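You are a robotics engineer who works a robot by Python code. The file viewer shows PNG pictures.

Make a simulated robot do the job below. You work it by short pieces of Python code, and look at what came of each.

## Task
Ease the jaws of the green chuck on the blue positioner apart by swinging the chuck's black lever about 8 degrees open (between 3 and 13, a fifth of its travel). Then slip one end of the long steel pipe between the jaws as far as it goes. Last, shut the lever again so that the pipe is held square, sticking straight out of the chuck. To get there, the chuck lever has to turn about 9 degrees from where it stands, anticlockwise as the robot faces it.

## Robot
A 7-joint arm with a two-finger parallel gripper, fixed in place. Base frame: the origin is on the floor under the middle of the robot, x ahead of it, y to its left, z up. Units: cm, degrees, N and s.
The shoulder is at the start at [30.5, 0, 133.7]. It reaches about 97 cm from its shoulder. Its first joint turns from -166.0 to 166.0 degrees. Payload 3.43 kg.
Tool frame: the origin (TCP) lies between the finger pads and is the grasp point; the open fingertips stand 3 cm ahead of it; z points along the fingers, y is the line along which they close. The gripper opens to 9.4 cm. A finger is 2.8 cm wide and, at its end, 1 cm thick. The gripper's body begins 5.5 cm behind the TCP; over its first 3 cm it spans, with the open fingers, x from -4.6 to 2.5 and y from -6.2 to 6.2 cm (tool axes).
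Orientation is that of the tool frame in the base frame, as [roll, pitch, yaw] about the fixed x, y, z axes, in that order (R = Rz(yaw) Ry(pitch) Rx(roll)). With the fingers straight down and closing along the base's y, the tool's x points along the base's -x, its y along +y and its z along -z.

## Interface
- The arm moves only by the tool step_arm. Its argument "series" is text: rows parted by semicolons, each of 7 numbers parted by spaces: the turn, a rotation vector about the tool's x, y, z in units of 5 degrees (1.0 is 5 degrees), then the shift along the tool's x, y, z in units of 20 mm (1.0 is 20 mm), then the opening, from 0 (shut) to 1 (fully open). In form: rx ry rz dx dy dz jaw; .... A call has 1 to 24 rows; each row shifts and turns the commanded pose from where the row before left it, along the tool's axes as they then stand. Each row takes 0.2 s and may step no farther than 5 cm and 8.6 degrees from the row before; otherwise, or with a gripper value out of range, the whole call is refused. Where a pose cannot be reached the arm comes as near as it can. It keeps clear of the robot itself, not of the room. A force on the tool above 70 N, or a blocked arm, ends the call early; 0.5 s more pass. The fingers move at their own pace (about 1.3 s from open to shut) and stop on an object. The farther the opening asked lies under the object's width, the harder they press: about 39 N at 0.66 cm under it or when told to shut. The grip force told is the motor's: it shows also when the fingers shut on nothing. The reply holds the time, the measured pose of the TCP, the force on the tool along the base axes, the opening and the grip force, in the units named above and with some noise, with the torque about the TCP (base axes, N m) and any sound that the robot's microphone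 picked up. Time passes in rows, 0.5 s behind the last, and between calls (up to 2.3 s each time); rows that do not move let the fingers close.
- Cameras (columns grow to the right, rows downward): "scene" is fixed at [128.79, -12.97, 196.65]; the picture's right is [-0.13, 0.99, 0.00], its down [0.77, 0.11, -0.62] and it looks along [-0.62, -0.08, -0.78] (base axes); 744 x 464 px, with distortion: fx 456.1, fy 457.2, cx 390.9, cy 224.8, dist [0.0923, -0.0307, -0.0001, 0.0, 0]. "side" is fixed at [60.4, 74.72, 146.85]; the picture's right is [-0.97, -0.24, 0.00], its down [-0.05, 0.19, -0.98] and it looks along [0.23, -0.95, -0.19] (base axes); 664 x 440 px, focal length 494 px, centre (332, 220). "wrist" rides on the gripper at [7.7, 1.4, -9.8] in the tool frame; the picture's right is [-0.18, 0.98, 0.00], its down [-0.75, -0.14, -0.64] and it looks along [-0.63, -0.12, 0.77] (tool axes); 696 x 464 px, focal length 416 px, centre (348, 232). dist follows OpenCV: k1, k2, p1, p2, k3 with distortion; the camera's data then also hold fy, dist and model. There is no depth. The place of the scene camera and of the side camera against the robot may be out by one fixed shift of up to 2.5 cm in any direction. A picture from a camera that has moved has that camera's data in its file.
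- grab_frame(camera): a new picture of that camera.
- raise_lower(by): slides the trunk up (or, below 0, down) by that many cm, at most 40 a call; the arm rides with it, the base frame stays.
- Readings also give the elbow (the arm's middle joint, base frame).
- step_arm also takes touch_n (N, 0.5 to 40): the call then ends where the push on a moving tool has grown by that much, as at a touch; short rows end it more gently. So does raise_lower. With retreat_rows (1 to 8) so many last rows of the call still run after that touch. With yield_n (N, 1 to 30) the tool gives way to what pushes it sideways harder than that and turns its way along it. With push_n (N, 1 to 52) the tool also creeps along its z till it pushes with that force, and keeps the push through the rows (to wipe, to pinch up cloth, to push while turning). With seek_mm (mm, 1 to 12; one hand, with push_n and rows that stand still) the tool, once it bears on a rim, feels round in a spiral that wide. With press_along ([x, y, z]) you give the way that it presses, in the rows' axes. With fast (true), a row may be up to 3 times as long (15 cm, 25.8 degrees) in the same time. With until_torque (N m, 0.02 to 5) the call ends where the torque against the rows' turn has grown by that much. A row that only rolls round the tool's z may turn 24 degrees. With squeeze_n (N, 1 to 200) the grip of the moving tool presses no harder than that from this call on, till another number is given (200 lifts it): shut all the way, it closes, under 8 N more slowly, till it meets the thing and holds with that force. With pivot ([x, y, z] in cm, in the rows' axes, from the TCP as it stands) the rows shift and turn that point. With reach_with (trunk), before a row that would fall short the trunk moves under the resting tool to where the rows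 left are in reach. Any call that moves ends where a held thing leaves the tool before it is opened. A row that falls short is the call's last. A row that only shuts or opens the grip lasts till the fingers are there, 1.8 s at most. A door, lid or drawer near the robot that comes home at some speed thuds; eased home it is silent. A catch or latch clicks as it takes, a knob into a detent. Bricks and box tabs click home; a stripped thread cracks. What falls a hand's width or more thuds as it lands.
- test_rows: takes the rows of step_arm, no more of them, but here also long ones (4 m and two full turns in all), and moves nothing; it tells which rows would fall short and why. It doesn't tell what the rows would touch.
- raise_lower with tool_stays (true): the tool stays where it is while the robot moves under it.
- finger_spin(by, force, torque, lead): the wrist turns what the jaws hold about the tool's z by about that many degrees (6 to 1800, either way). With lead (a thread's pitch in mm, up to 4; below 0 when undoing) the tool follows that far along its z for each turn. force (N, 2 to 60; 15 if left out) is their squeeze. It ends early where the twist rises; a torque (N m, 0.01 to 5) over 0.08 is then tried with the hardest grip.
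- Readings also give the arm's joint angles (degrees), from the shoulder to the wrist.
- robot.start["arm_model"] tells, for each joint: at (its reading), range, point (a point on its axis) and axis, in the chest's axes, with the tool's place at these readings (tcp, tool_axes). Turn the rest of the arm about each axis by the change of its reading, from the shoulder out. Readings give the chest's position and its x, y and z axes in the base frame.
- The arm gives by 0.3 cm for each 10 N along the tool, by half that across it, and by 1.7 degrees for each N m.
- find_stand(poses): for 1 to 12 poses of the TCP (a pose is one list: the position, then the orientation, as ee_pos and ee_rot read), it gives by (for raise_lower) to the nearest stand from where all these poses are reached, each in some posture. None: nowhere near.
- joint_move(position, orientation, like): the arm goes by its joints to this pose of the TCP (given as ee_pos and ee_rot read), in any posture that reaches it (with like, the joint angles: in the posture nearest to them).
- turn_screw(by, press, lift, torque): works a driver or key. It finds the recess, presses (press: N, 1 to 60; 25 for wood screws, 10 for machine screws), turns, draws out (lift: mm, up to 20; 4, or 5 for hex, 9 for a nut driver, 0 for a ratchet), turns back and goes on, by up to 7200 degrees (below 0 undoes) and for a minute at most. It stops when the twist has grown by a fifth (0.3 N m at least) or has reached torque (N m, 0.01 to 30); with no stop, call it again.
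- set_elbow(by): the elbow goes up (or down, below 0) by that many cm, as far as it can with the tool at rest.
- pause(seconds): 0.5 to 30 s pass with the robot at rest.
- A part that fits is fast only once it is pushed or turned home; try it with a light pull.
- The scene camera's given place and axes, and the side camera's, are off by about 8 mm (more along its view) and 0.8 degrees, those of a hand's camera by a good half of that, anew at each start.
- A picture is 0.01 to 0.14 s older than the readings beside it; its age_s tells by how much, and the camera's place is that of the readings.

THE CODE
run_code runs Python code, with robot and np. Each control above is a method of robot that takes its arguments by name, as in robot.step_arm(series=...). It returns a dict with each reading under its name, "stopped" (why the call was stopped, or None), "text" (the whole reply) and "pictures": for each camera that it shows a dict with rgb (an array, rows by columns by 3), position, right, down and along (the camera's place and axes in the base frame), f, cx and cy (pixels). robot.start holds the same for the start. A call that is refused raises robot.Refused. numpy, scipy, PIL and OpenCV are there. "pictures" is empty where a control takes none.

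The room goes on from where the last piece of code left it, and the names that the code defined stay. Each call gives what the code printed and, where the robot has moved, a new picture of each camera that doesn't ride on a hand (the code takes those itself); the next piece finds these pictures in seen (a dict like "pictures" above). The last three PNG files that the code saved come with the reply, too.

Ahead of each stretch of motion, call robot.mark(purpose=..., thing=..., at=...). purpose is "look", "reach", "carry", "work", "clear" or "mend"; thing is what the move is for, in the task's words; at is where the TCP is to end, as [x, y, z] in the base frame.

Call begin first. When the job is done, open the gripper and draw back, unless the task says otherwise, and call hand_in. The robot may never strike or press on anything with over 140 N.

Request:
begin()

```text
The code runs in /workdir/runs/start0.
time: 0.0
ee_pos: [41.7, -2.53, 149.47]
ee_rot: [-180.0, -0.1, 180.0]
wrist_force: [0.2, -0.3, 0.1]
wrist_torque: [-0.01, -0.03, -0.01]
grip_width: 9.39
grip_force: 0.1
joint angles: [67.0, 110.7, -16.1, 132.4, -16.7, 115.2, -80.2]
elbow: [45.65, -33.01, 151.64]
trunk travel left (down, up): [-45.2, 3.8]
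chest position: [30.69, -0.01, 133.56]
chest axes: [[1.0, 0.0004, -0.0012], [-0.0004, 1.0, 0.0004], [0.0012, -0.0004, 1.0]]
at 0 s; pictures: scene, side
```

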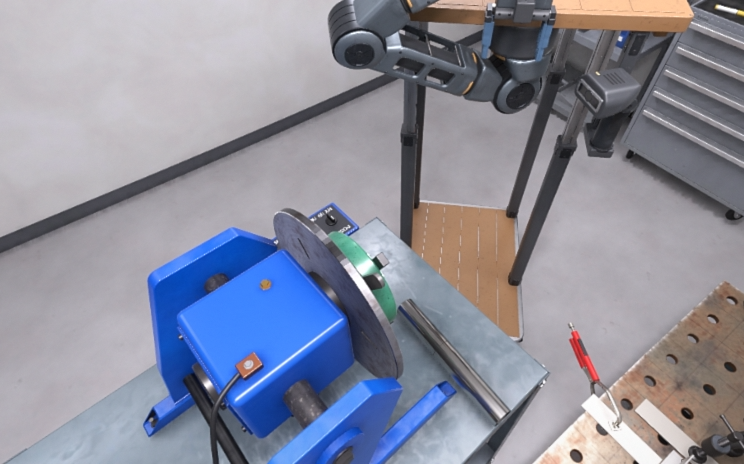

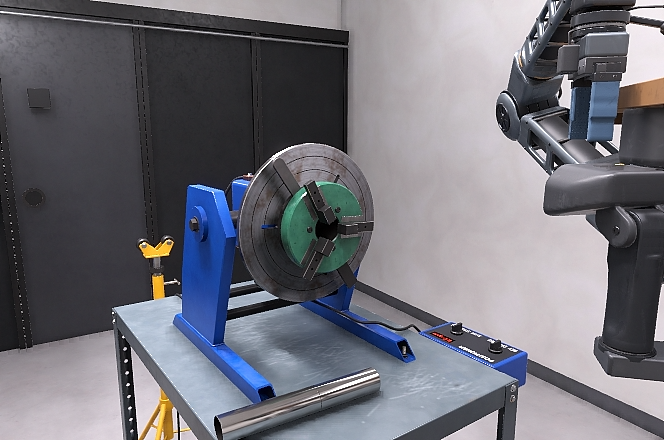

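```python
import json
from PIL import Image
s=robot.start
for k,v in s.items():
    if k!='pictures': print(k, v)
for c,p in s['pictures'].items():
    print(c,{k:v for k,v in p.items() if k!='rgb'})
w=robot.grab_frame(camera='wrist')
print(w.keys())
p=w['pictures']['wrist']; print({k:v for k,v in p.items() if k!='rgb'})
Image.fromarray(p['rgb']).save('w0.png')
def crop(rgb,box,sc,name):
    im=Image.fromarray(rgb).crop(box); im=im.resize((int(im.width*sc),int(im.height*sc)),Image.BICUBIC); im.save(name)
crop(s['pictures']['side']['rgb'],(220,130,400,320),5,'a.png')
crop(s['pictures']['scene']['rgb'],(250,180,530,440),4,'b.png')
```

```text
stopped None
text time: 0.0
ee_pos: [41.7, -2.53, 149.47]
ee_rot: [-180.0, -0.1, 180.0]
wrist_force: [0.2, -0.3, 0.1]
wrist_torque: [-0.01, -0.03, -0.01]
grip_width: 9.39
grip_force: 0.1
joint angles: [67.0, 110.7, -16.1, 132.4, -16.7, 115.2, -80.2]
elbow: [45.65, -33.01, 151.64]
trunk travel left (down, up): [-45.2, 3.8]
chest position: [30.69, -0.01, 133.56]
chest axes: [[1.0, 0.0004, -0.0012], [-0.0004, 1.0, 0.0004], [0.0012, -0.0004, 1.0]]
time 0.0
ee_pos [41.7, -2.53, 149.47]
ee_rot [-180.0, -0.1, 180.0]
wrist_force [0.2, -0.3, 0.1]
wrist_torque [-0.01, -0.03, -0.01]
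grip_width 9.39
grip_force 0.1
joint angles [67.0, 110.7, -16.1, 132.4, -16.7, 115.2, -80.2]
elbow [45.65, -33.01, 151.64]
trunk travel left (down, up) [-45.2, 3.8]
chest position [30.69, -0.01, 133.56]
chest axes [[1.0, 0.0004, -0.0012], [-0.0004, 1.0, 0.0004], [0.0012, -0.0004, 1.0]]
arm_model {'at': [67.04, 110.69, -16.13, 132.41, -16.7, 115.15, -80.17], 'range': [[-164.0, 164.0], [-84.0, 124.0], [-147.0, 147.0], [2.0, 147.0], [-164.0, 164.0], [-115.0, 115.0], [-172.0, 172.0]], 'point': [[-0.18, 0.05, 10.12], [-0.17, 0.05, 0.12], [4.24, -10.36, 4.4], [14.99, -33.0, 17.9], [14.59, -24.18, 26.14], [10.81, -2.51, 36.45], [10.82, -2.51, 29.45]], 'axis': [[0.0012, -0.0004, -1.0], [-0.9208, -0.3901, -0.001], [0.3645, -0.8612, 0.3541], [-0.9231, -0.2843, 0.2588], [-0.1556, 0.8919, 0.4246], [-0.9852, -0.1712, -0.0014], [0.0014, -0.0002, -1.0]], 'slides': [False, False, False, False, False, False, False], 'tcp': [10.84, -2.52, 15.95], 'tool_axes': [[-1.0, -0.0005, -0.0014], [-0.0005, 1.0, -0.0002], [0.0014, -0.0002, -1.0]]}
scene {'position': array([128.79, -12.97, 196.65]), 'right': array([-0.1344,  0.9909,  0.    ]), 'down': array([ 0.7747,  0.1051, -0.6236]), 'along': array([-0.6179, -0.0838, -0.7818]), 'f': 456.1, 'cx': 390.9, 'cy': 224.8, 'fy': 457.2, 'dist': array([ 0.0923, -0.0307, -0.0001,  0.    ,  0.    ]), 'model': 'radial', 'age_s': 0.094}
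wrist {'position': array([ 34.18,  -1.01, 159.11]), 'right': array([ 1.834e-01,  9.831e-01, -6.000e-04]), 'down': array([ 0.7541, -0.1402,  0.6416]), 'along': array([ 0.6307, -0.118 , -0.767 ]), 'f': 416.1, 'cx': 348.0, 'cy': 232.0, 'age_s': 0.043}
side {'position': array([ 60.4 ,  74.72, 146.85]), 'right': array([-0.9714, -0.2373,  0.    ]), 'down': array([-0.0454,  0.1858, -0.9815]), 'along': array([ 0.2329, -0.9535, -0.1913]), 'f': 493.8, 'cx': 332.0, 'cy': 220.0, 'age_s': 0.077}
dict_keys(['stopped', 'text', 'taken', 'pictures'])
{'position': array([ 34.18,  -1.01, 159.11]), 'right': array([ 1.834e-01,  9.831e-01, -6.000e-04]), 'down': array([ 0.7541, -0.1402,  0.6416]), 'along': array([ 0.6307, -0.118 , -0.767 ]), 'f': 416.1, 'cx': 348.0, 'cy': 232.0, 'age_s': 0.043}
at 0 s; pictures: w0.png, a.png, b.png
```

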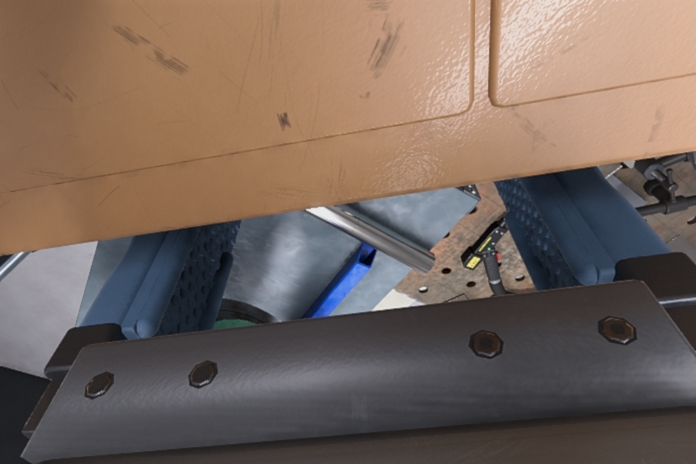

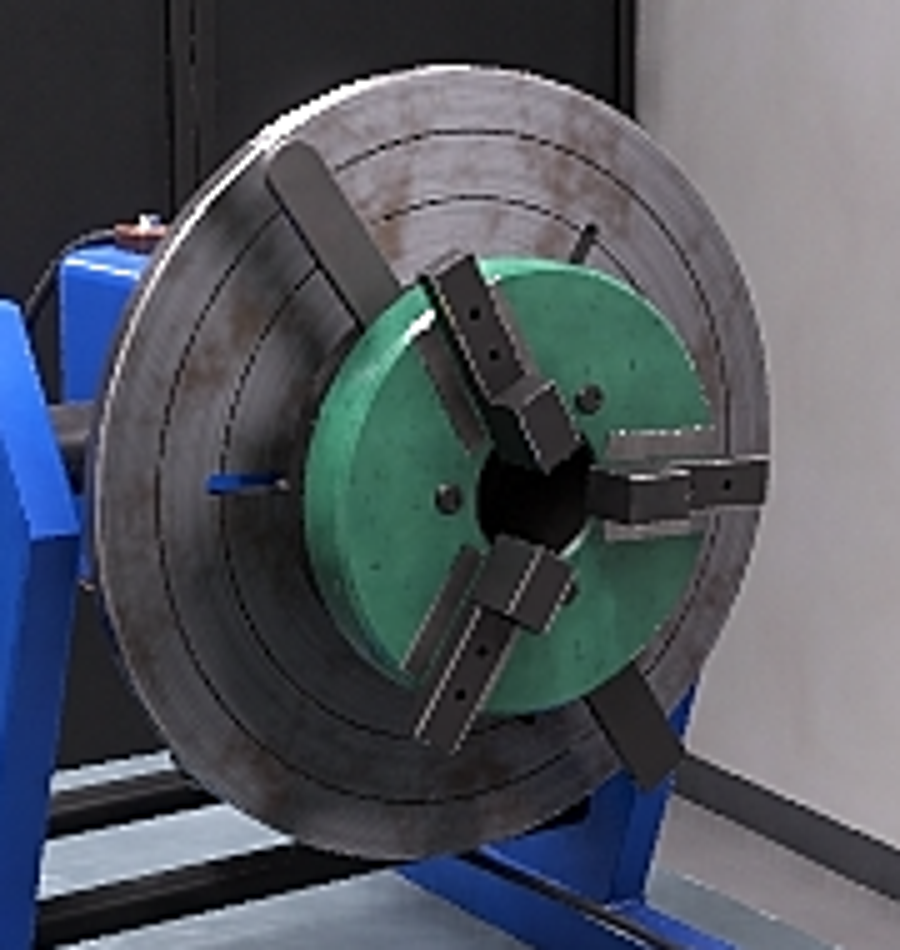

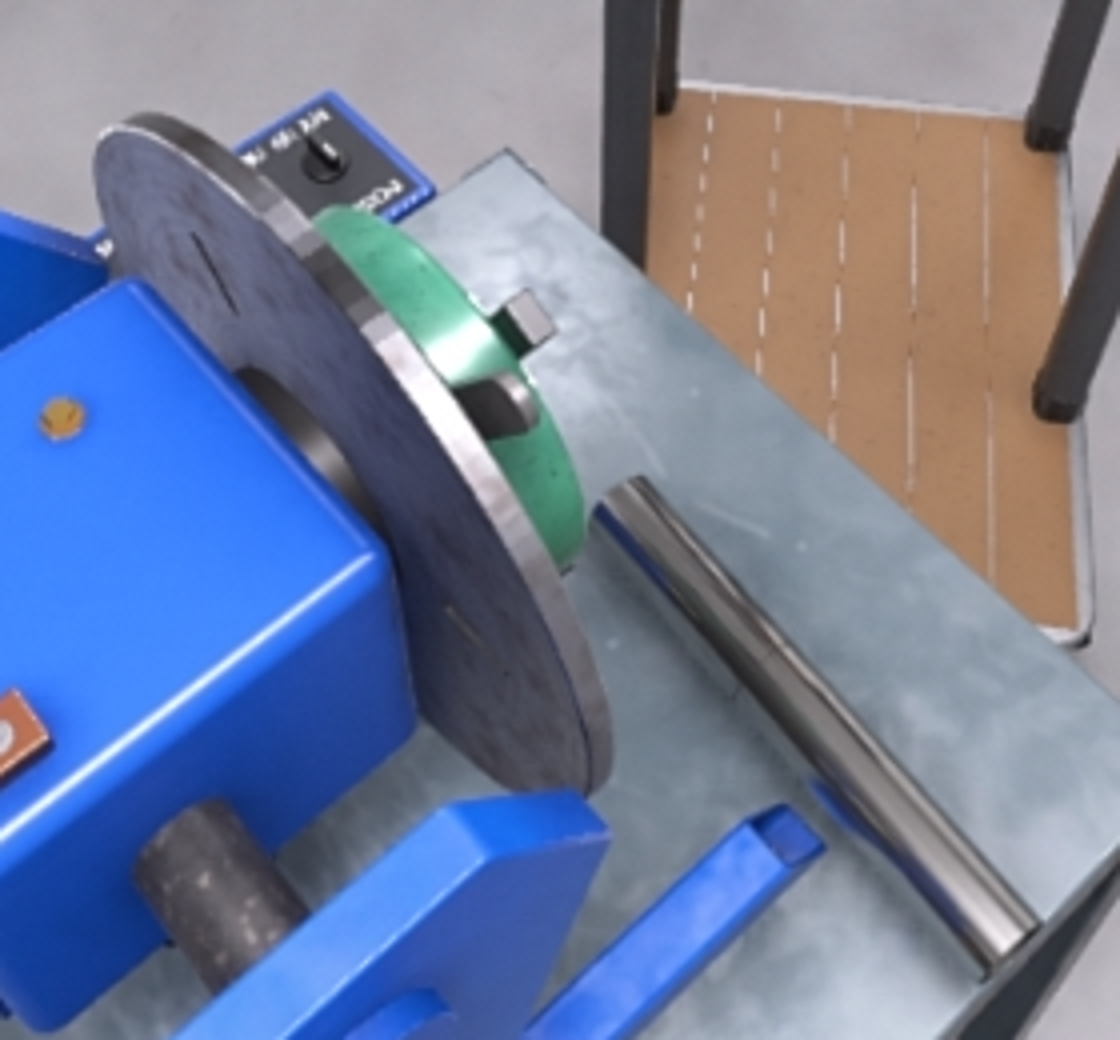

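```python
import cv2
from scipy.spatial.transform import Rotation as Rot
from scipy.optimize import least_squares
from PIL import ImageDraw
np.set_printoptions(precision=3,suppress=True)
def KD(p):
    K=np.array([[p['f'],0,p['cx']],[0,p.get('fy',p['f']),p['cy']],[0,0,1.]])
    return K,np.array(p.get('dist',np.zeros(5)),float)
def RC(p): return np.array([p['right'],p['down'],p['along']],float)
def ray(p,uv):
    K,D=KD(p)
    x=cv2.undistortPoints(np.array(uv,float).reshape(1,1,2),K,D).ravel()
    d=RC(p).T@np.array([x[0],x[1],1]); return np.array(p['position'],float),d/np.linalg.norm(d)
def proj(p,X):
    X=np.atleast_2d(np.array(X,float)); K,D=KD(p)
    Y=(X-np.array(p['position']))@RC(p).T
    x=Y[:,:2]/Y[:,2:]; r2=(x**2).sum(1,keepdims=True)
    x=x*(1+D[0]*r2+D[1]*r2**2)
    return x*np.array([K[0,0],K[1,1]])+K[:2,2]
def tri(*obs):
    A=np.zeros((3,3));b=np.zeros(3);rs=[]
    for p,uv in obs:
        o,d=ray(p,uv);M=np.eye(3)-np.outer(d,d);A+=M;b+=M@o;rs.append((o,M))
    X=np.linalg.solve(A,b)
    return X,[round(float(np.linalg.norm(M@(X-o))),2) for o,M in rs]
def onplane(p,uv,p0,n):
    o,d=ray(p,uv);return o+d*((np.array(p0)-o)@n)/(d@n)
def crop(rgb,box,sc,name,pts=None,grid=10,gamma=1.0):
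    a=(255*(rgb/255.)**gamma).astype(np.uint8)
    im=Image.fromarray(a).crop(box); im=im.resize((int(im.width*sc),int(im.height*sc)),Image.BICUBIC)
    d=ImageDraw.Draw(im)
    if grid:
        for x in range((box[0]//grid+1)*grid,box[2],grid):
            X=(x-box[0]+.5)*sc; d.line([(X,0),(X,7)],fill='yellow'); d.text((X+2,6),str(x),fill='yellow')
        for y in range((box[1]//grid+1)*grid,box[3],grid):
            Y=(y-box[1]+.5)*sc; d.line([(0,Y),(7,Y)],fill='yellow'); d.text((9,Y-4),str(y),fill='yellow')
    if pts is not None:
        for u,v in pts:
            X=(u-box[0]+.5)*sc;Y=(v-box[1]+.5)*sc; d.ellipse([X-1.5,Y-1.5,X+1.5,Y+1.5],fill='red')
    im.save(name)
def avg(cam,n=6):
    ps=[robot.grab_frame(camera=cam)['pictures'][cam] for i in range(n)]
    p=dict(ps[-1]); p['rgb']=np.mean([q['rgb'].astype(float) for q in ps],0).round().astype(np.uint8)
    p['position']=np.mean([q['position'] for q in ps],0)
    return p
SC=avg('scene');SD=avg('side')
crop(SD['rgb'],(260,145,385,295),7,'a.png',gamma=0.7)
crop(SC['rgb'],(320,220,430,330),9,'b.png',gamma=0.7)
crop(SD['rgb'],(200,300,540,440),3.5,'c.png',grid=20)
```

```text
at 0 s; pictures: a.png, b.png, c.png
```

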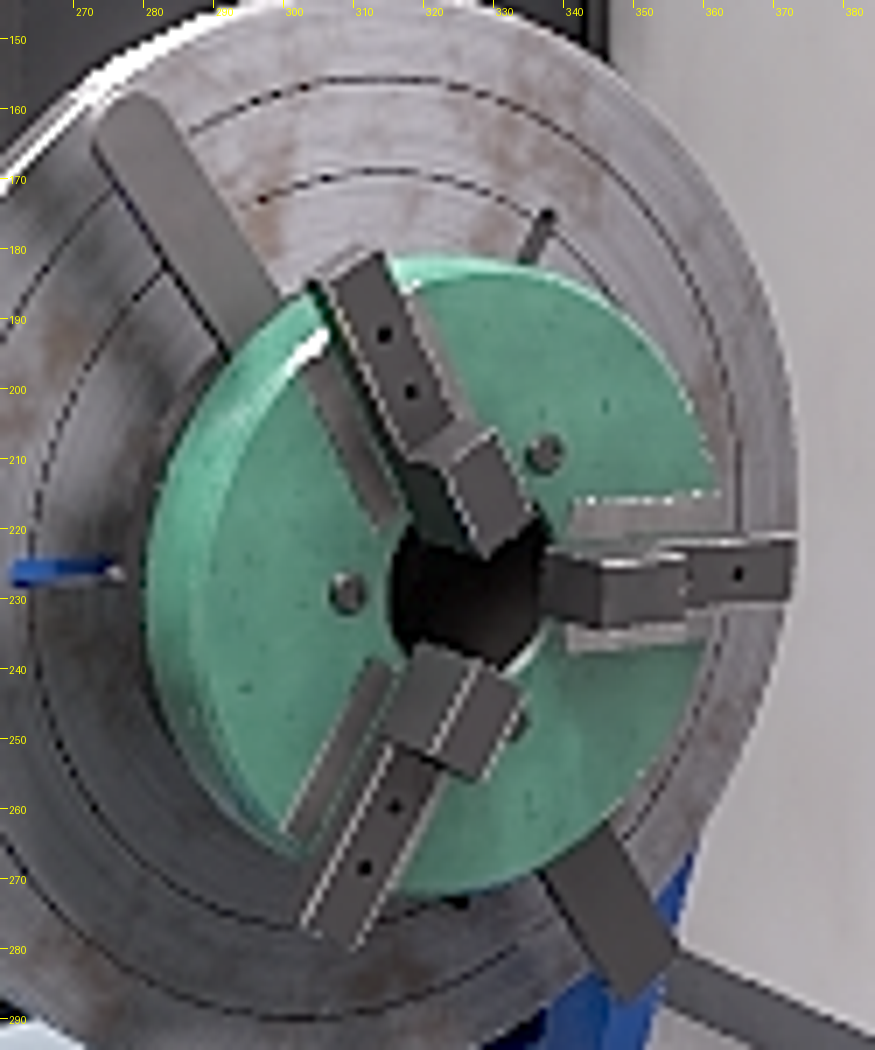

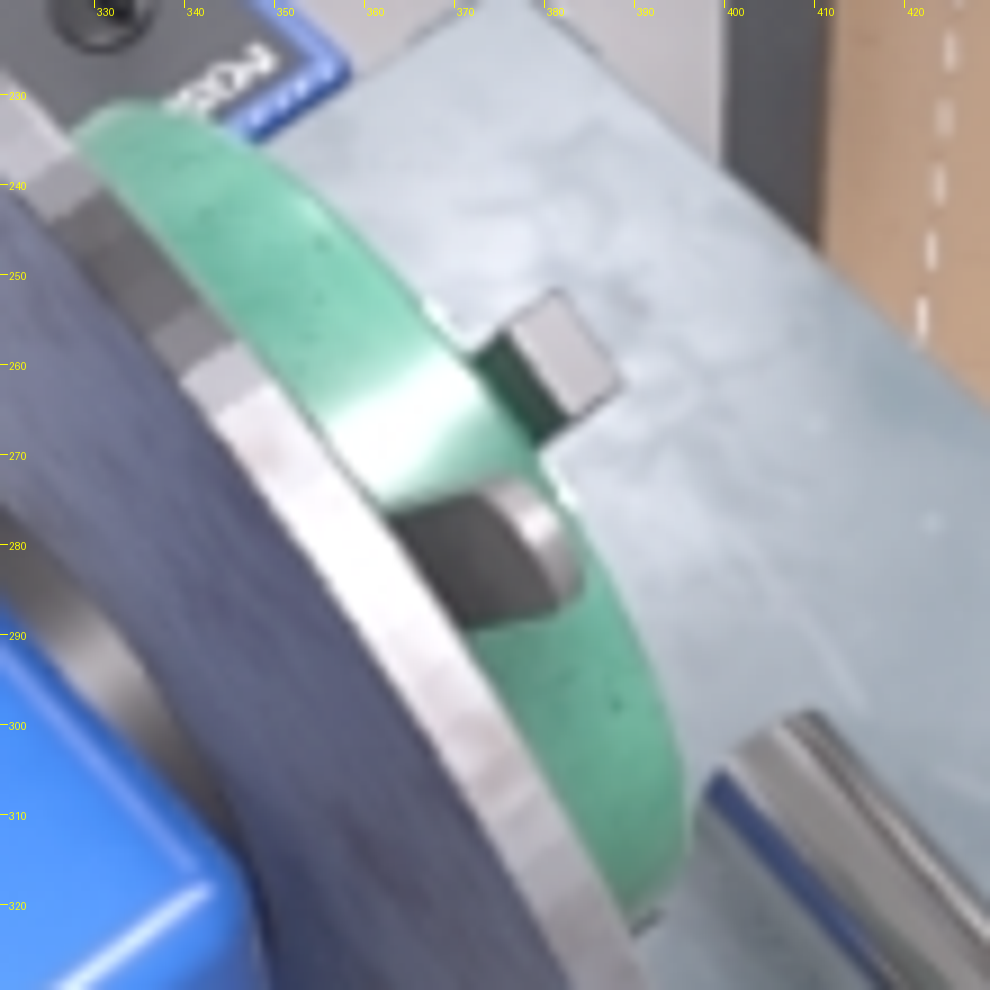

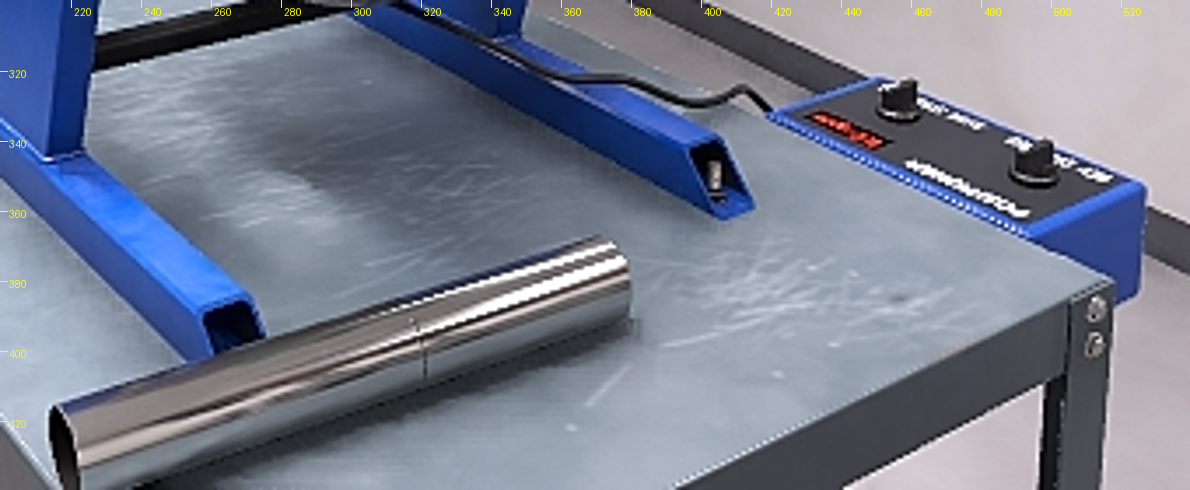

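```python
for n,a,b in [('tablecorner',(517.5,380),(376.5,217)),('levertip',(276,160.5),(380,278)),('jawR',(314,180.5),(381.3,251.5)),('jawL',(306,185.5),(388.7,262)),
 ('boxcorner',(526,352),(332.5,202.5)),('footL',(257,388.5),(447.5,396)),('footR',(270,385),(437.5,385)),('pipeA',(374,379),(404.5,306)),('pipeB',(218,429),(501.5,416)),('bolt',(250,173.5),(249,365))]:
    print(n,*tri((SD,a),(SC,b)))
crop(SC['rgb'],(385,285,555,440),6,'a.png')
crop(SC['rgb'],(260,195,420,390),5,'b.png')
crop(SD['rgb'],(480,0,664,400),2.5,'c.png',grid=20)
```

```text
tablecorner [ 44.913 -28.602  93.345] [0.08, 0.08]
levertip [ 94.441 -19.118 139.882] [0.47, 0.47]
jawR [ 86.953 -20.144 135.934] [0.38, 0.38]
jawL [ 88.212 -18.756 135.048] [0.38, 0.38]
boxcorner [ 41.405 -42.483  93.614] [0.12, 0.12]
footL [94.674 -5.482 97.433] [0.0, 0.0]
footR [92.749 -7.66  97.276] [0.13, 0.13]
pipeA [ 74.038 -17.013  95.908] [0.02, 0.02]
pipeB [96.834  6.038 96.161] [0.22, 0.22]
bolt [107.286 -35.357 135.263] [0.2, 0.2]
at 0 s; pictures: a.png, b.png, c.png
```

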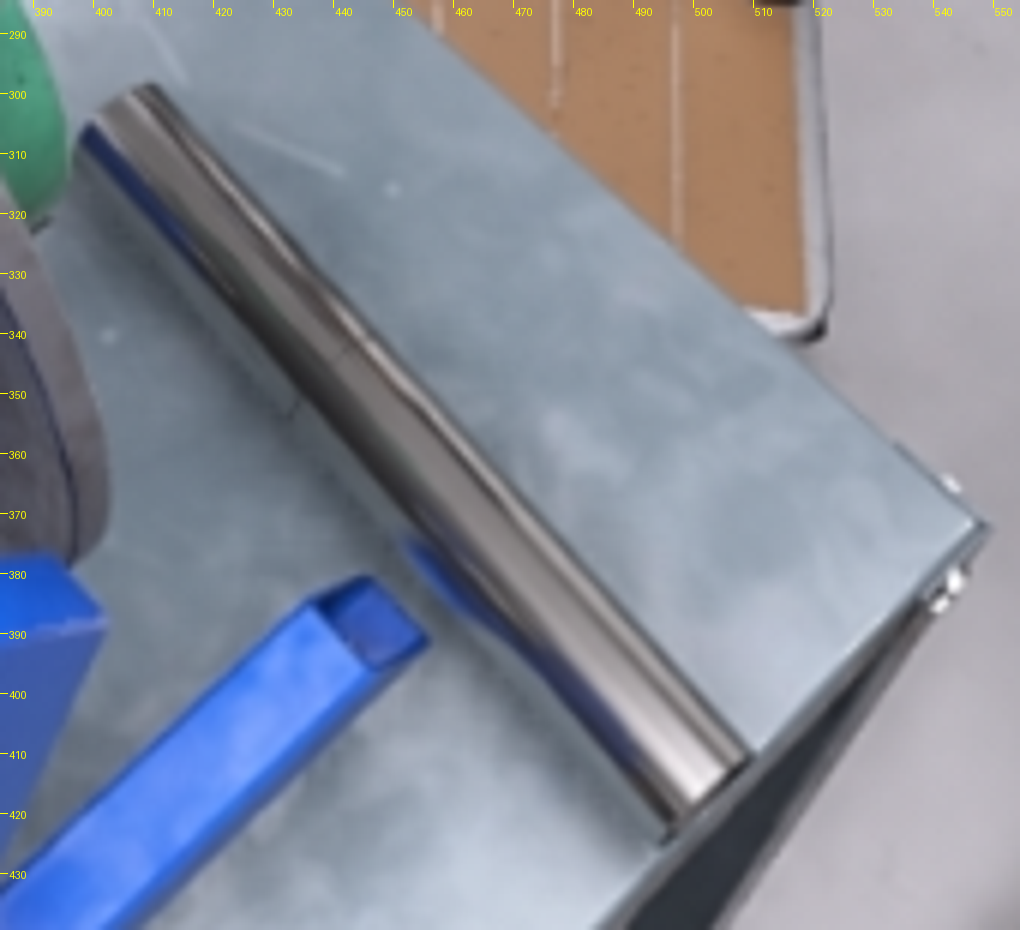

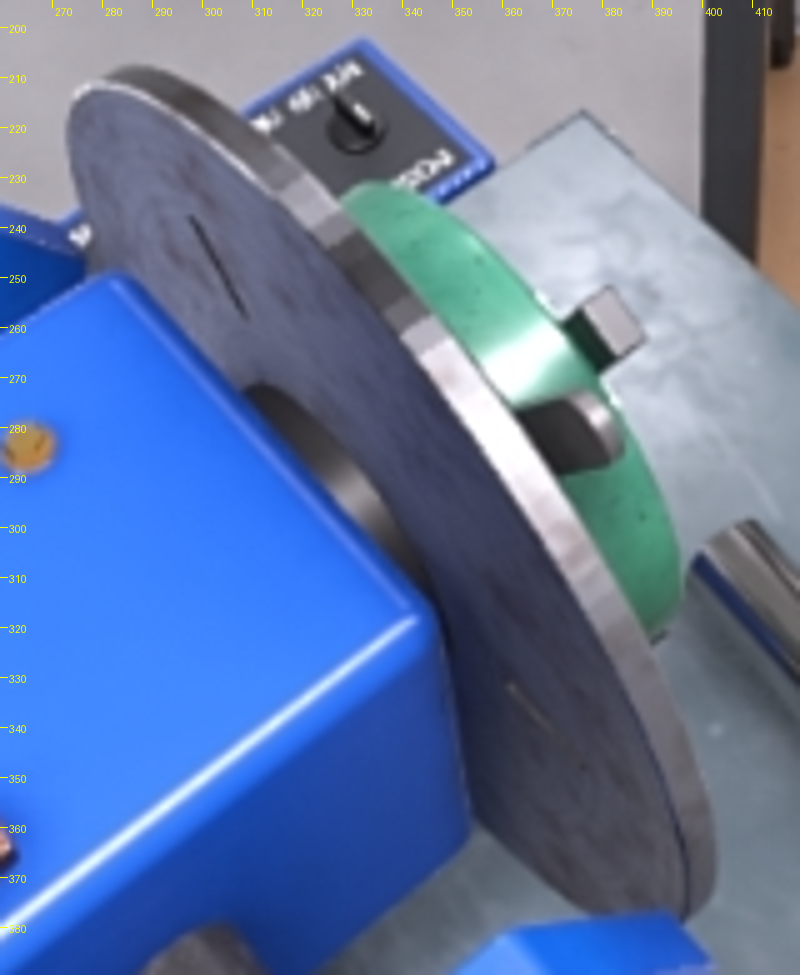

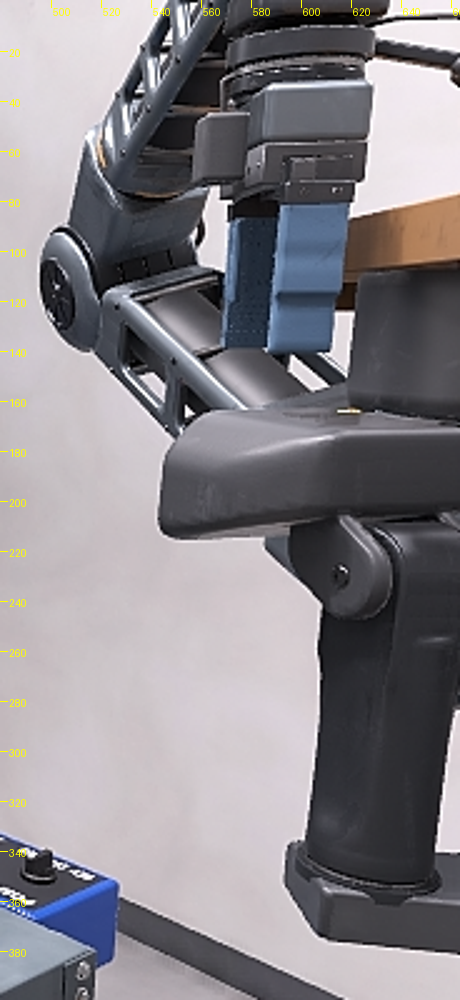

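```python
def Rm(e): return Rot.from_euler('xyz',e,degrees=True).as_matrix()
def eul(R): return Rot.from_matrix(R).as_euler('xyz',degrees=True)
P0=np.array(s['ee_pos']);R0=Rm(s['ee_rot'])
tips=np.array([[x,y,3] for x in(-1.4,1.4) for y in(-5.7,-4.7,4.7,5.7)])@R0.T+P0
print(proj(SD,tips),proj(SC,tips))
crop(SD['rgb'],(550,50,650,160),8,'a.png',pts=proj(SD,tips),gamma=.7)
crop(SC['rgb'],(465,0,575,80),9,'b.png',pts=proj(SC,tips),gamma=.7)
crop(SD['rgb'],(228,135,385,310),6,'c.png',gamma=.7)
```

```text
[[571.845 126.34 ]
 [573.348 126.373]
 [589.627 126.73 ]
 [591.626 126.774]
 [591.98  126.33 ]
 [593.758 126.363]
 [613.035 126.722]
 [615.405 126.766]] [[472.685  49.875]
 [477.787  50.199]
 [526.456  53.134]
 [531.717  53.435]
 [473.123  42.137]
 [478.135  42.447]
 [525.94   45.249]
 [531.104  45.536]]
at 0 s; pictures: a.png, b.png, c.png
```

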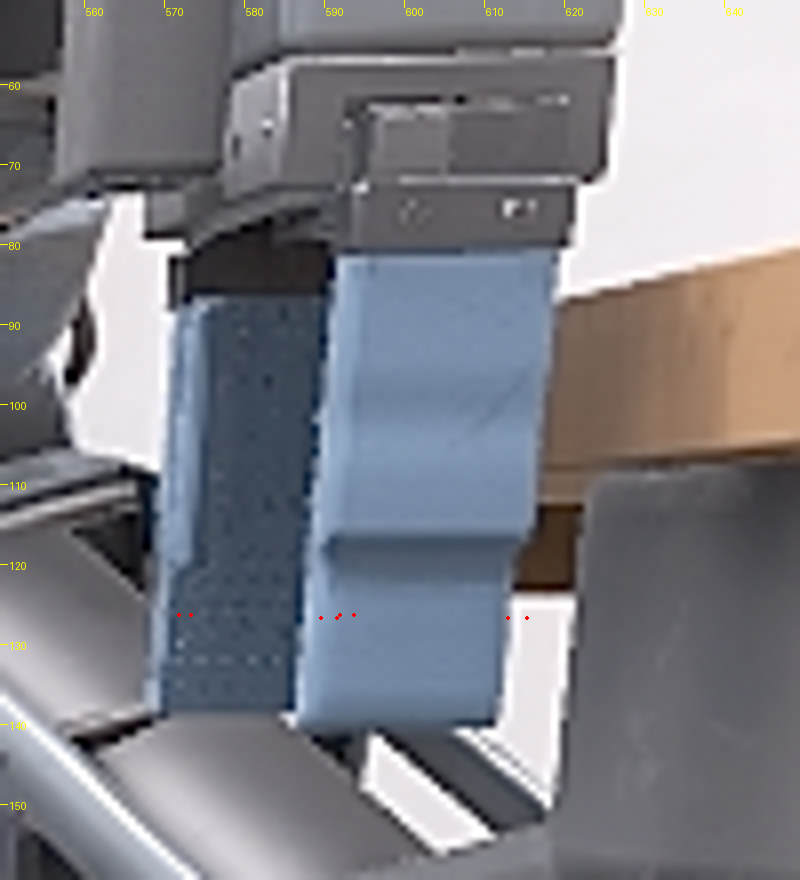

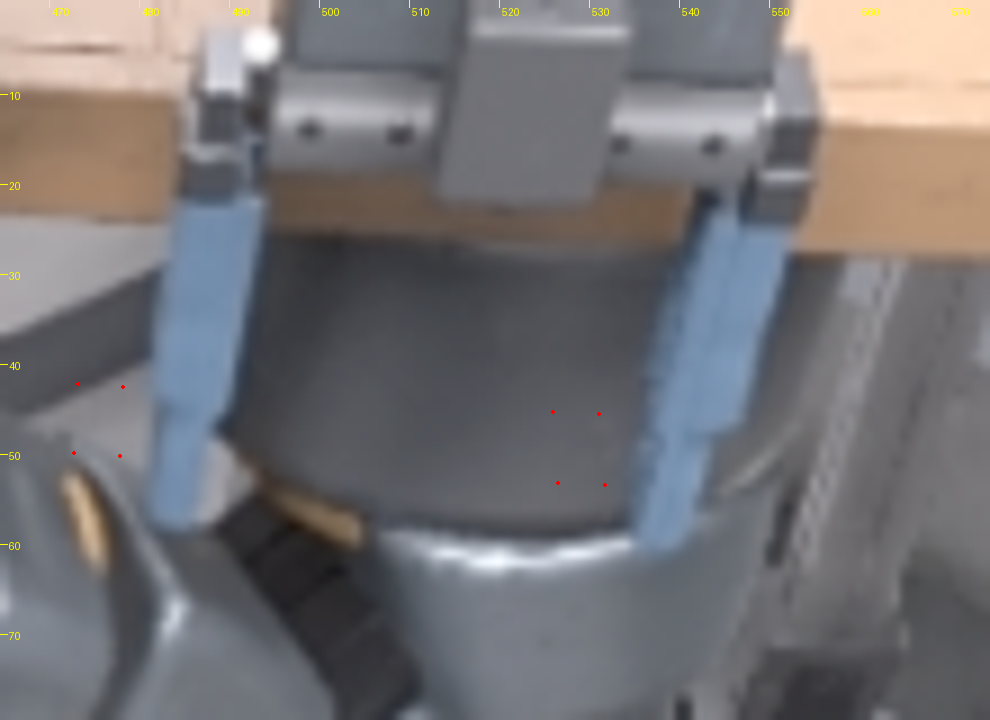

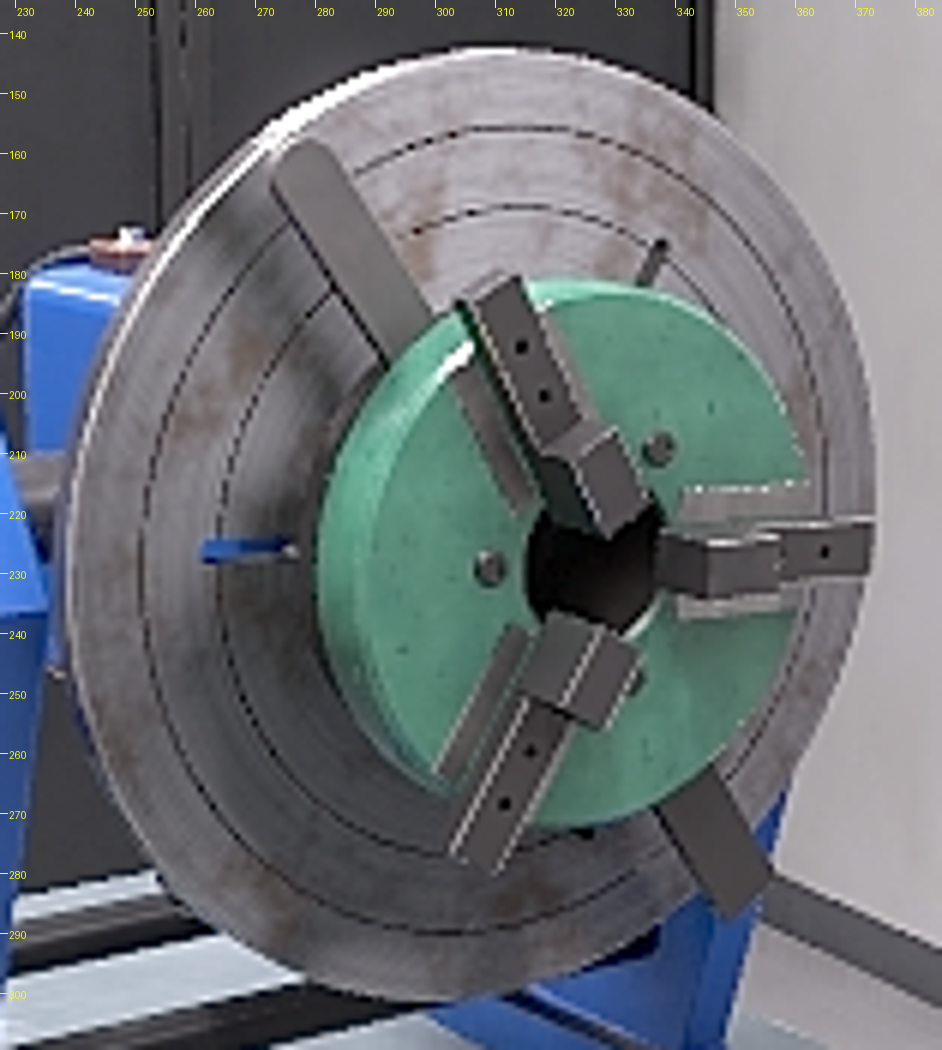

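```python
from scipy.ndimage import map_coordinates, gaussian_filter
def uc(pts,box,sc): return np.array(pts,float)/sc+np.array(box[:2])-.5
print(tri((SD,(567.6,138.3)),(SC,(481.3,58.2))), tips[0])
print(tri((SD,(588.3,140.3)),(SC,(540.8,60.6))), tips[3])
ring1=uc([(355,172),(430,140),(520,127),(600,138),(700,190),(775,280),(815,380),(826,470),(820,600),(795,675),(725,780),(630,872),(540,920),(460,935),(380,925),(300,885),(220,800),(165,690),(142,560),(150,460),(200,340),(240,280),(287,230)],(228,135),6)
ring2=uc([(400,238),(450,215),(520,205),(600,218),(330,292),(270,370),(230,460),(216,580),(230,670),(290,785),(370,840),(440,856)],(228,135),6)
plateF_sd=uc([(620,62),(740,135),(820,245),(866,370),(877,470),(850,660),(790,785),(600,962),(500,995),(400,997),(78,560),(95,420),(520,53)],(228,135),6)
greenF_sd=uc([(590,295),(690,315),(760,385),(803,475),(793,630),(750,725),(700,775),(620,818),(560,827),(365,570),(385,470),(440,380),(378,680),(420,760)],(228,135),6)
plateF_sc=uc([(150,66),(200,90),(260,130),(340,200),(420,290),(510,405),(600,530),(660,630),(700,720),(716,800),(715,865)],(260,195),5)
plateB_sc=uc([(67,130),(78,92),(110,80),(170,105),(260,185),(340,265),(400,335),(480,440),(560,550),(630,670),(670,770),(690,860),(85,240),(500,850),(580,905)],(260,195),5)
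greenF_sc=uc([(160,102),(240,138),(330,205),(420,300),(470,355),(540,450),(600,560),(650,660),(680,750),(685,830),(670,890)],(320,220),9)
def frame(az,el):
    n=np.array([np.cos(el)*np.cos(az),np.cos(el)*np.sin(az),np.sin(el)])
    r=np.cross([0,0,1],n);r/=np.linalg.norm(r);u=np.cross(n,r);return n,r,u   # r = right as one faces the chuck
TH=np.linspace(0,2*np.pi,721)
def circ(c,n,r,u,R,th=TH): return c+R*(np.outer(np.cos(th),r)+np.outer(np.sin(th),u))
def sd_curve(q,pts):
    out=[]
    for p in pts:
        i=np.argmin(((q[:-1]-p)**2).sum(1));t=q[i+1]-q[i-1 if i else -2];t/=np.linalg.norm(t);d=p-q[i];out.append(t[0]*d[1]-t[1]*d[0])
    return np.array(out)
def res(x):
    c=x[:3];n,r,u=frame(*x[3:5]);Rp,R1,R2,Rg,hg,tp=x[5:]
    L=[(SD,ring1,0,R1),(SD,ring2,0,R2),(SD,plateF_sd,0,Rp),(SD,greenF_sd,hg,Rg),(SC,plateF_sc,0,Rp),(SC,plateB_sc,-tp,Rp),(SC,greenF_sc,hg,Rg)]
    return np.concatenate([sd_curve(proj(p,circ(c+h*n,n,r,u,R)),pts) for p,pts,h,R in L])
o=least_squares(res,[90,-28,125,np.radians(135),0,17,14.5,12,10,6,1.5],loss='soft_l1')
print(o.x,np.degrees(o.x[3:5]),np.std(o.fun));print(o.fun)
X0=o.x
```

```text
(array([ 43.787,  -6.343, 144.936]), [0.26, 0.26]) [ 43.095  -8.23  146.468]
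(array([ 43.642,   5.138, 145.048]), [0.31, 0.31]) [ 43.095   3.17  146.468]
[ 89.695 -27.792 125.277   2.433  -0.011  17.665  14.964  12.213   9.584
   5.617   1.293] [139.412  -0.639] 1.0216811069699447
[ 0.536  0.032 -0.461 -0.656 -0.683 -0.731 -0.54  -0.61   0.817  0.826
 -0.397 -0.057  0.607  0.761  0.439 -0.417 -1.343 -0.756  0.526  1.385
  0.644  0.372 -0.053 -0.211 -0.13  -0.617 -0.847 -0.184 -0.001  0.414
  0.297  0.35   0.841  0.293 -0.218  0.045 -0.722 -1.459 -1.066 -0.824
  0.06   0.179  0.415  0.12  -0.478 -1.058 -0.184 -0.874 -0.336 -1.491
 -2.55  -1.177 -0.617  0.361  0.056 -0.09  -0.084  0.602  1.029  0.654
  0.391  0.357 -2.108 -0.471 -0.201 -0.204  0.34   0.417 -0.74  -1.468
 -1.248  0.847  3.087 -1.066 -2.875 -3.184 -1.887  0.363  0.442  0.562
  0.624 -0.53  -0.982 -0.094  1.24  -0.734  0.44   2.225 -2.736 -1.56
 -1.206 -0.609 -0.826 -0.707  0.157  0.233  0.631  1.819  2.271]
at 0 s; pictures: none, as the robot has not moved
```

```python
from scipy.spatial.transform import Slerp
OFF=np.array([-0.6,-1.93,1.48])
n,r,u=frame(X0[3],0)
for nm,uv in [('tip',(276,160.5)),('root',(296,191)),('tip2',(352.5,284)),('root2',(341.5,265.5))]:
    for h in (2.0,2.6):
        d=onplane(SD,uv,X0[:3]+h*n,n)-X0[:3];print(nm,h,np.hypot(d@r,d@u),np.degrees(np.arctan2(d@u,d@r)))
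C=X0[:3]+OFF
def leverpose(ang,rad,h,tilt=45):
    a=np.radians(ang);t=np.radians(tilt);rho=np.cos(a)*r+np.sin(a)*u
    z=-np.cos(t)*n-np.sin(t)*rho;x=np.sin(t)*n-np.cos(t)*rho
    return C+h*n+rad*rho,np.column_stack([x,np.cross(z,x),z])
def rows_from(P,R,poses):
    out=[]
    for p,Rn,j in poses:
        rv=Rot.from_matrix(R.T@Rn).as_rotvec(degrees=True)/5;d=R.T@(p-P)/2
        out.append(' '.join('%.4f'%v for v in [*rv,*d,j]));P,R=p,Rn
    return '; '.join(out)
def slerp(Ra,Rb,t): return Slerp([0,1],Rot.from_matrix([Ra,Rb]))(float(np.clip(t,0,1))).as_matrix()
def ss(t): t=np.clip(t,0,1);return t*t*(3-2*t)
def line(Pa,Ra,Pb,Rb,N,j,ease=True):
    f=ss if ease else (lambda t:t)
    return [(Pa+(Pb-Pa)*f((i+1)/N),slerp(Ra,Rb,f((i+1)/N)),j) for i in range(N)]
wp=s['pictures']['wrist']
CAMt=R0.T@(wp['position']-P0);CAMR=RC(wp)@R0
print(CAMt,CAMR)
def wcam(P,R):
    M=CAMR@R.T
    return dict(position=P+R@CAMt,right=M[0],down=M[1],along=M[2],f=wp['f'],cx=348,cy=232)
Pp,Rp=leverpose(123.5,18,12)
print(Pp,eul(Rp))
for t in np.linspace(0,1,11):
    P=P0+(Pp-P0)*t;R=slerp(R0,Rp,t);w=wcam(P,R)
    print(round(t,1),P,proj(w,[C+5.6*n,C+10*n,leverpose(123.5,17.5,2.3)[0],leverpose(303.5,16,2.3)[0],[84.8,-7.4,97.5]]).round().tolist())
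print(robot.test_rows(series=rows_from(P0,R0,line(P0,R0,Pp,Rp,16,1,False)+[(*leverpose(123.5,17,3.8),1),(*leverpose(133,17,3.8),1)]))['text'])
```

```text
tip 2.0 17.572943290516182 125.1139865289309
tip 2.6 17.808522130873218 125.90622572404006
root 2.0 9.6354741521604 125.0921757727824
root 2.6 9.927091642159004 126.51427951479083
tip2 2.0 17.961415346187614 -57.85687544626053
tip2 2.6 17.497548776795366 -58.72239096584896
root2 2.0 11.973858313240031 -58.129189505348215
root2 2.6 11.55363696358722 -59.44809066353149
[ 7.537  1.52  -9.627] [[-0.183  0.983  0.   ]
 [-0.753 -0.14  -0.643]
 [-0.632 -0.118  0.766]]
[ 86.446 -14.37  141.767] [-136.892   36.132  168.308]
0.0 [ 41.7   -2.53 149.47] [[241.0, 378.0], [253.0, 363.0], [281.0, 514.0], [199.0, 300.0], [364.0, 230.0]]
0.1 [ 46.175  -3.714 148.7  ] [[265.0, 338.0], [276.0, 322.0], [304.0, 473.0], [225.0, 259.0], [395.0, 190.0]]
0.2 [ 50.649  -4.898 147.929] [[287.0, 299.0], [298.0, 283.0], [325.0, 438.0], [247.0, 218.0], [427.0, 148.0]]
0.3 [ 55.124  -6.082 147.159] [[307.0, 261.0], [317.0, 244.0], [345.0, 406.0], [267.0, 178.0], [463.0, 101.0]]
0.4 [ 59.598  -7.266 146.389] [[324.0, 223.0], [334.0, 204.0], [362.0, 376.0], [285.0, 135.0], [502.0, 47.0]]
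0.5 [ 64.073  -8.45  145.618] [[339.0, 183.0], [349.0, 161.0], [377.0, 349.0], [301.0, 89.0], [549.0, -20.0]]
0.6 [ 68.548  -9.634 144.848] [[351.0, 140.0], [359.0, 113.0], [389.0, 324.0], [313.0, 37.0], [606.0, -107.0]]
0.7 [ 73.022 -10.818 144.078] [[358.0, 92.0], [365.0, 57.0], [397.0, 299.0], [321.0, -24.0], [684.0, -231.0]]
0.8 [ 77.497 -12.002 143.307] [[358.0, 35.0], [361.0, -12.0], [399.0, 276.0], [324.0, -97.0], [803.0, -434.0]]
0.9 [ 81.971 -13.186 142.537] [[346.0, -35.0], [341.0, -103.0], [391.0, 253.0], [317.0, -191.0], [1029.0, -845.0]]
1.0 [ 86.446 -14.37  141.767] [[315.0, -127.0], [291.0, -234.0], [369.0, 231.0], [294.0, -316.0], [1750.0, -2225.0]]
would fall short: row 1, 2, 3, 4, 5, 6, 7, 8, 9, 10, 11, 12, 13, 14, 15, 16, 17, 18 (row 1: the arm would meet the robot's body; short by 2.8 cm and 4.0 degrees; another posture of the arm reaches the last pose; with reach_with the robot looks for a place from which the rows are in reach)
at 0 s; pictures: scene, side
```

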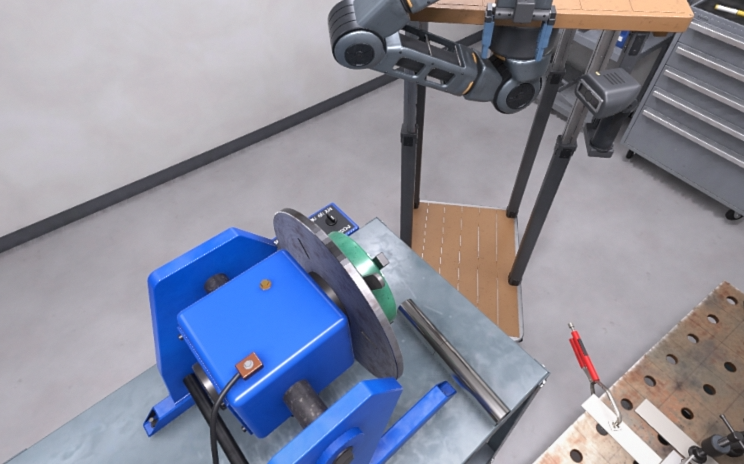

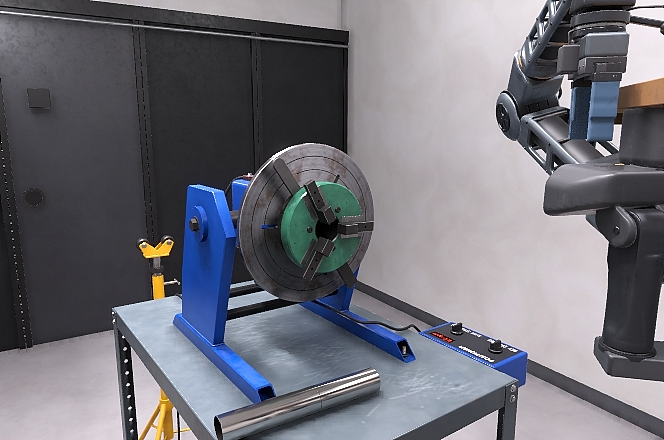

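```python
def T(poses,P=None,R=None):
    return robot.test_rows(series=rows_from(P0 if P is None else P,R0 if R is None else R,poses))
for d in [(3,0,0),(3,0,1),(3,-1,0),(0,0,2),(10,0,0),(10,-2,0),(20,-4,0)]:
    print(d,T([(P0+d,R0,1)])['text'])
print(T([(P0+(3,0,0),R0,1)]))
AM=s['arm_model']
def fk(q,chest=None):
    chest=np.array(s['chest position'] if chest is None else chest);CA=np.array(s['chest axes']).T
    Rr=np.eye(3);t=np.zeros(3);pts=[]
    for i in range(7):
        p=np.array(AM['point'][i]);a=np.array(AM['axis'][i]);a=a/np.linalg.norm(a)
        pts.append(CA@(Rr@p+t)+chest)
        Q=Rot.from_rotvec(a*np.radians(q[i]-AM['at'][i])).as_matrix()
        t=t+Rr@(p-Q@p);Rr=Rr@Q
    return CA@(Rr@np.array(AM['tcp'])+t)+chest,CA@Rr@np.array(AM['tool_axes']).T,np.array(pts)
LIM=np.array(AM['range'])
def ik(P,R,q0,chest=None,w=0.003):
    q0=np.clip(q0,LIM[:,0]+.01,LIM[:,1]-.01)
    def f(q):
        p,Rr,_=fk(q,chest);return np.concatenate([p-P,Rot.from_matrix(Rr@R.T).as_rotvec(degrees=True)*.5,w*(q-q0)])
    o=least_squares(f,q0,bounds=(LIM[:,0],LIM[:,1]));return o.x,np.linalg.norm(o.fun[:6])
def ikpath(poses,q,chest=None,every=1):
    for i,(p,R,j) in enumerate(poses):
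        q,e=ik(p,R,q,chest)
        if i%every==0 or i==len(poses)-1:
            pts=fk(q,chest)[2];print(i,p.round(1),q.round(),round(e,2),'elb',pts[3].round(),'wr',pts[5].round())
    return q
q=ikpath(line(P0,R0,Pp,Rp,10,1,False)+[(*leverpose(123.5,17,3.8),1),(*leverpose(133,17,3.8),1)],np.array(s['joint angles']))
```

```text
(3, 0, 0) would fall short: row 1 (row 1: the arm would meet the robot's body; short by 2.4 cm and 0.0 degrees; no clear posture reaches the last pose from here; it does with the tool turned by [0.0, 15.0, 0.0] degrees about the base axes; with reach_with the robot looks for a place from which the rows are in reach)
(3, 0, 1) would fall short: row 1 (row 1: the arm would meet the robot's body; short by 2.9 cm and 0.0 degrees; no clear posture reaches the last pose from here; it does with the tool turned by [11.0, 11.0, 0.0] degrees about the base axes; with reach_with the robot looks for a place from which the rows are in reach)
(3, -1, 0) would fall short: row 1 (row 1: the arm would meet the robot's body; short by 2.9 cm and 0.0 degrees; no clear posture reaches the last pose from here; it does with the tool turned by [11.0, 11.0, 0.0] degrees about the base axes; with reach_with the robot looks for a place from which the rows are in reach)
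(0, 0, 2) would fall short: row 1 (row 1: the arm would meet the robot's body; short by 1.9 cm and 0.0 degrees; no clear posture reaches the last pose from here; it does with the tool turned by [-11.0, 11.0, 0.0] degrees about the base axes; with reach_with the robot looks for a place from which the rows are in reach)
(10, 0, 0) would fall short: row 1 (row 1: the arm would meet the robot's body; short by 9.4 cm and 0.0 degrees; no clear posture reaches the last pose from here; it does with the tool turned by [11.0, 11.0, 0.0] degrees about the base axes; with reach_with the robot looks for a place from which the rows are in reach)
(10, -2, 0) would fall short: row 1 (row 1: the arm would meet the robot's body; short by 9.9 cm and 0.0 degrees; no clear posture reaches the last pose from here; it does with the tool turned by [11.0, 11.0, 0.0] degrees about the base axes; with reach_with the robot looks for a place from which the rows are in reach)
(20, -4, 0) would fall short: row 1 (row 1: the arm would meet the robot's body; short by 20.1 cm and 0.0 degrees; no clear posture reaches the last pose from here; it does with the tool turned by [11.0, 11.0, 0.0] degrees about the base axes; with reach_with the robot looks for a place from which the rows are in reach)
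{'stopped': None, 'text': "would fall short: row 1 (row 1: the arm would meet the robot's body; short by 2.4 cm and 0.0 degrees; no clear posture reaches the last pose from here; it does with the tool turned by [0.0, 15.0, 0.0] degrees about the base axes; with reach_with the robot looks for a place from which the rows are in reach)", 'would fall short': "row 1 (row 1: the arm would meet the robot's body; short by 2.4 cm and 0.0 degrees; no clear posture reaches the last pose from here; it does with the tool turned by [0.0, 15.0, 0.0] degrees about the base axes; with reach_with the robot looks for a place from which the rows are in reach)", 'pictures': {}}
0 [ 46.2  -3.7 148.7] [ 76. 114. -24. 132. -27. 115. -94.] 0.0 elb [ 41. -34. 153.] wr [ 45.  -2. 169.]
1 [ 50.6  -4.9 147.9] [  78.  116.  -31.  131.  -37.  115. -100.] 0.0 elb [ 40. -34. 154.] wr [ 49.  -2. 168.]
2 [ 55.1  -6.1 147.2] [  77.  117.  -38.  130.  -47.  115. -104.] 0.0 elb [ 41. -33. 155.] wr [ 52.  -1. 167.]
3 [ 59.6  -7.3 146.4] [  75.  119.  -45.  128.  -57.  115. -106.] 0.0 elb [ 42. -32. 155.] wr [ 56.  -1. 165.]
4 [ 64.1  -8.5 145.6] [  73.  120.  -52.  125.  -66.  115. -107.] 0.0 elb [ 44. -31. 156.] wr [ 60.  -0. 164.]
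5 [ 68.5  -9.6 144.8] [  69.  121.  -59.  122.  -75.  114. -109.] 0.0 elb [ 45. -30. 156.] wr [ 64.   0. 162.]
6 [ 73.  -10.8 144.1] [  66.  122.  -67.  119.  -84.  113. -109.] 0.0 elb [ 47. -29. 156.] wr [ 68.   1. 160.]
7 [ 77.5 -12.  143.3] [  61.  123.  -74.  114.  -92.  112. -110.] 0.0 elb [ 50. -27. 156.] wr [ 72.   1. 158.]
8 [ 82.  -13.2 142.5] [  56.  123.  -82.  108.  -99.  111. -110.] 0.0 elb [ 52. -26. 156.] wr [ 76.   1. 156.]
9 [ 86.4 -14.4 141.8] [  51.  122.  -89.  102. -107.  110. -110.] 0.0 elb [ 55. -24. 155.] wr [ 81.   1. 154.]
10 [ 92.3 -20.1 140.9] [  49.  119.  -94.   90. -113.  102. -120.] 0.0 elb [ 56. -24. 153.] wr [ 87.  -5. 153.]
11 [ 93.8 -18.4 139.2] [  43.  119. -100.   86. -115.  106. -124.] 0.0 elb [ 59. -21. 152.] wr [ 89.  -2. 150.]
at 0 s; pictures: scene, side
```

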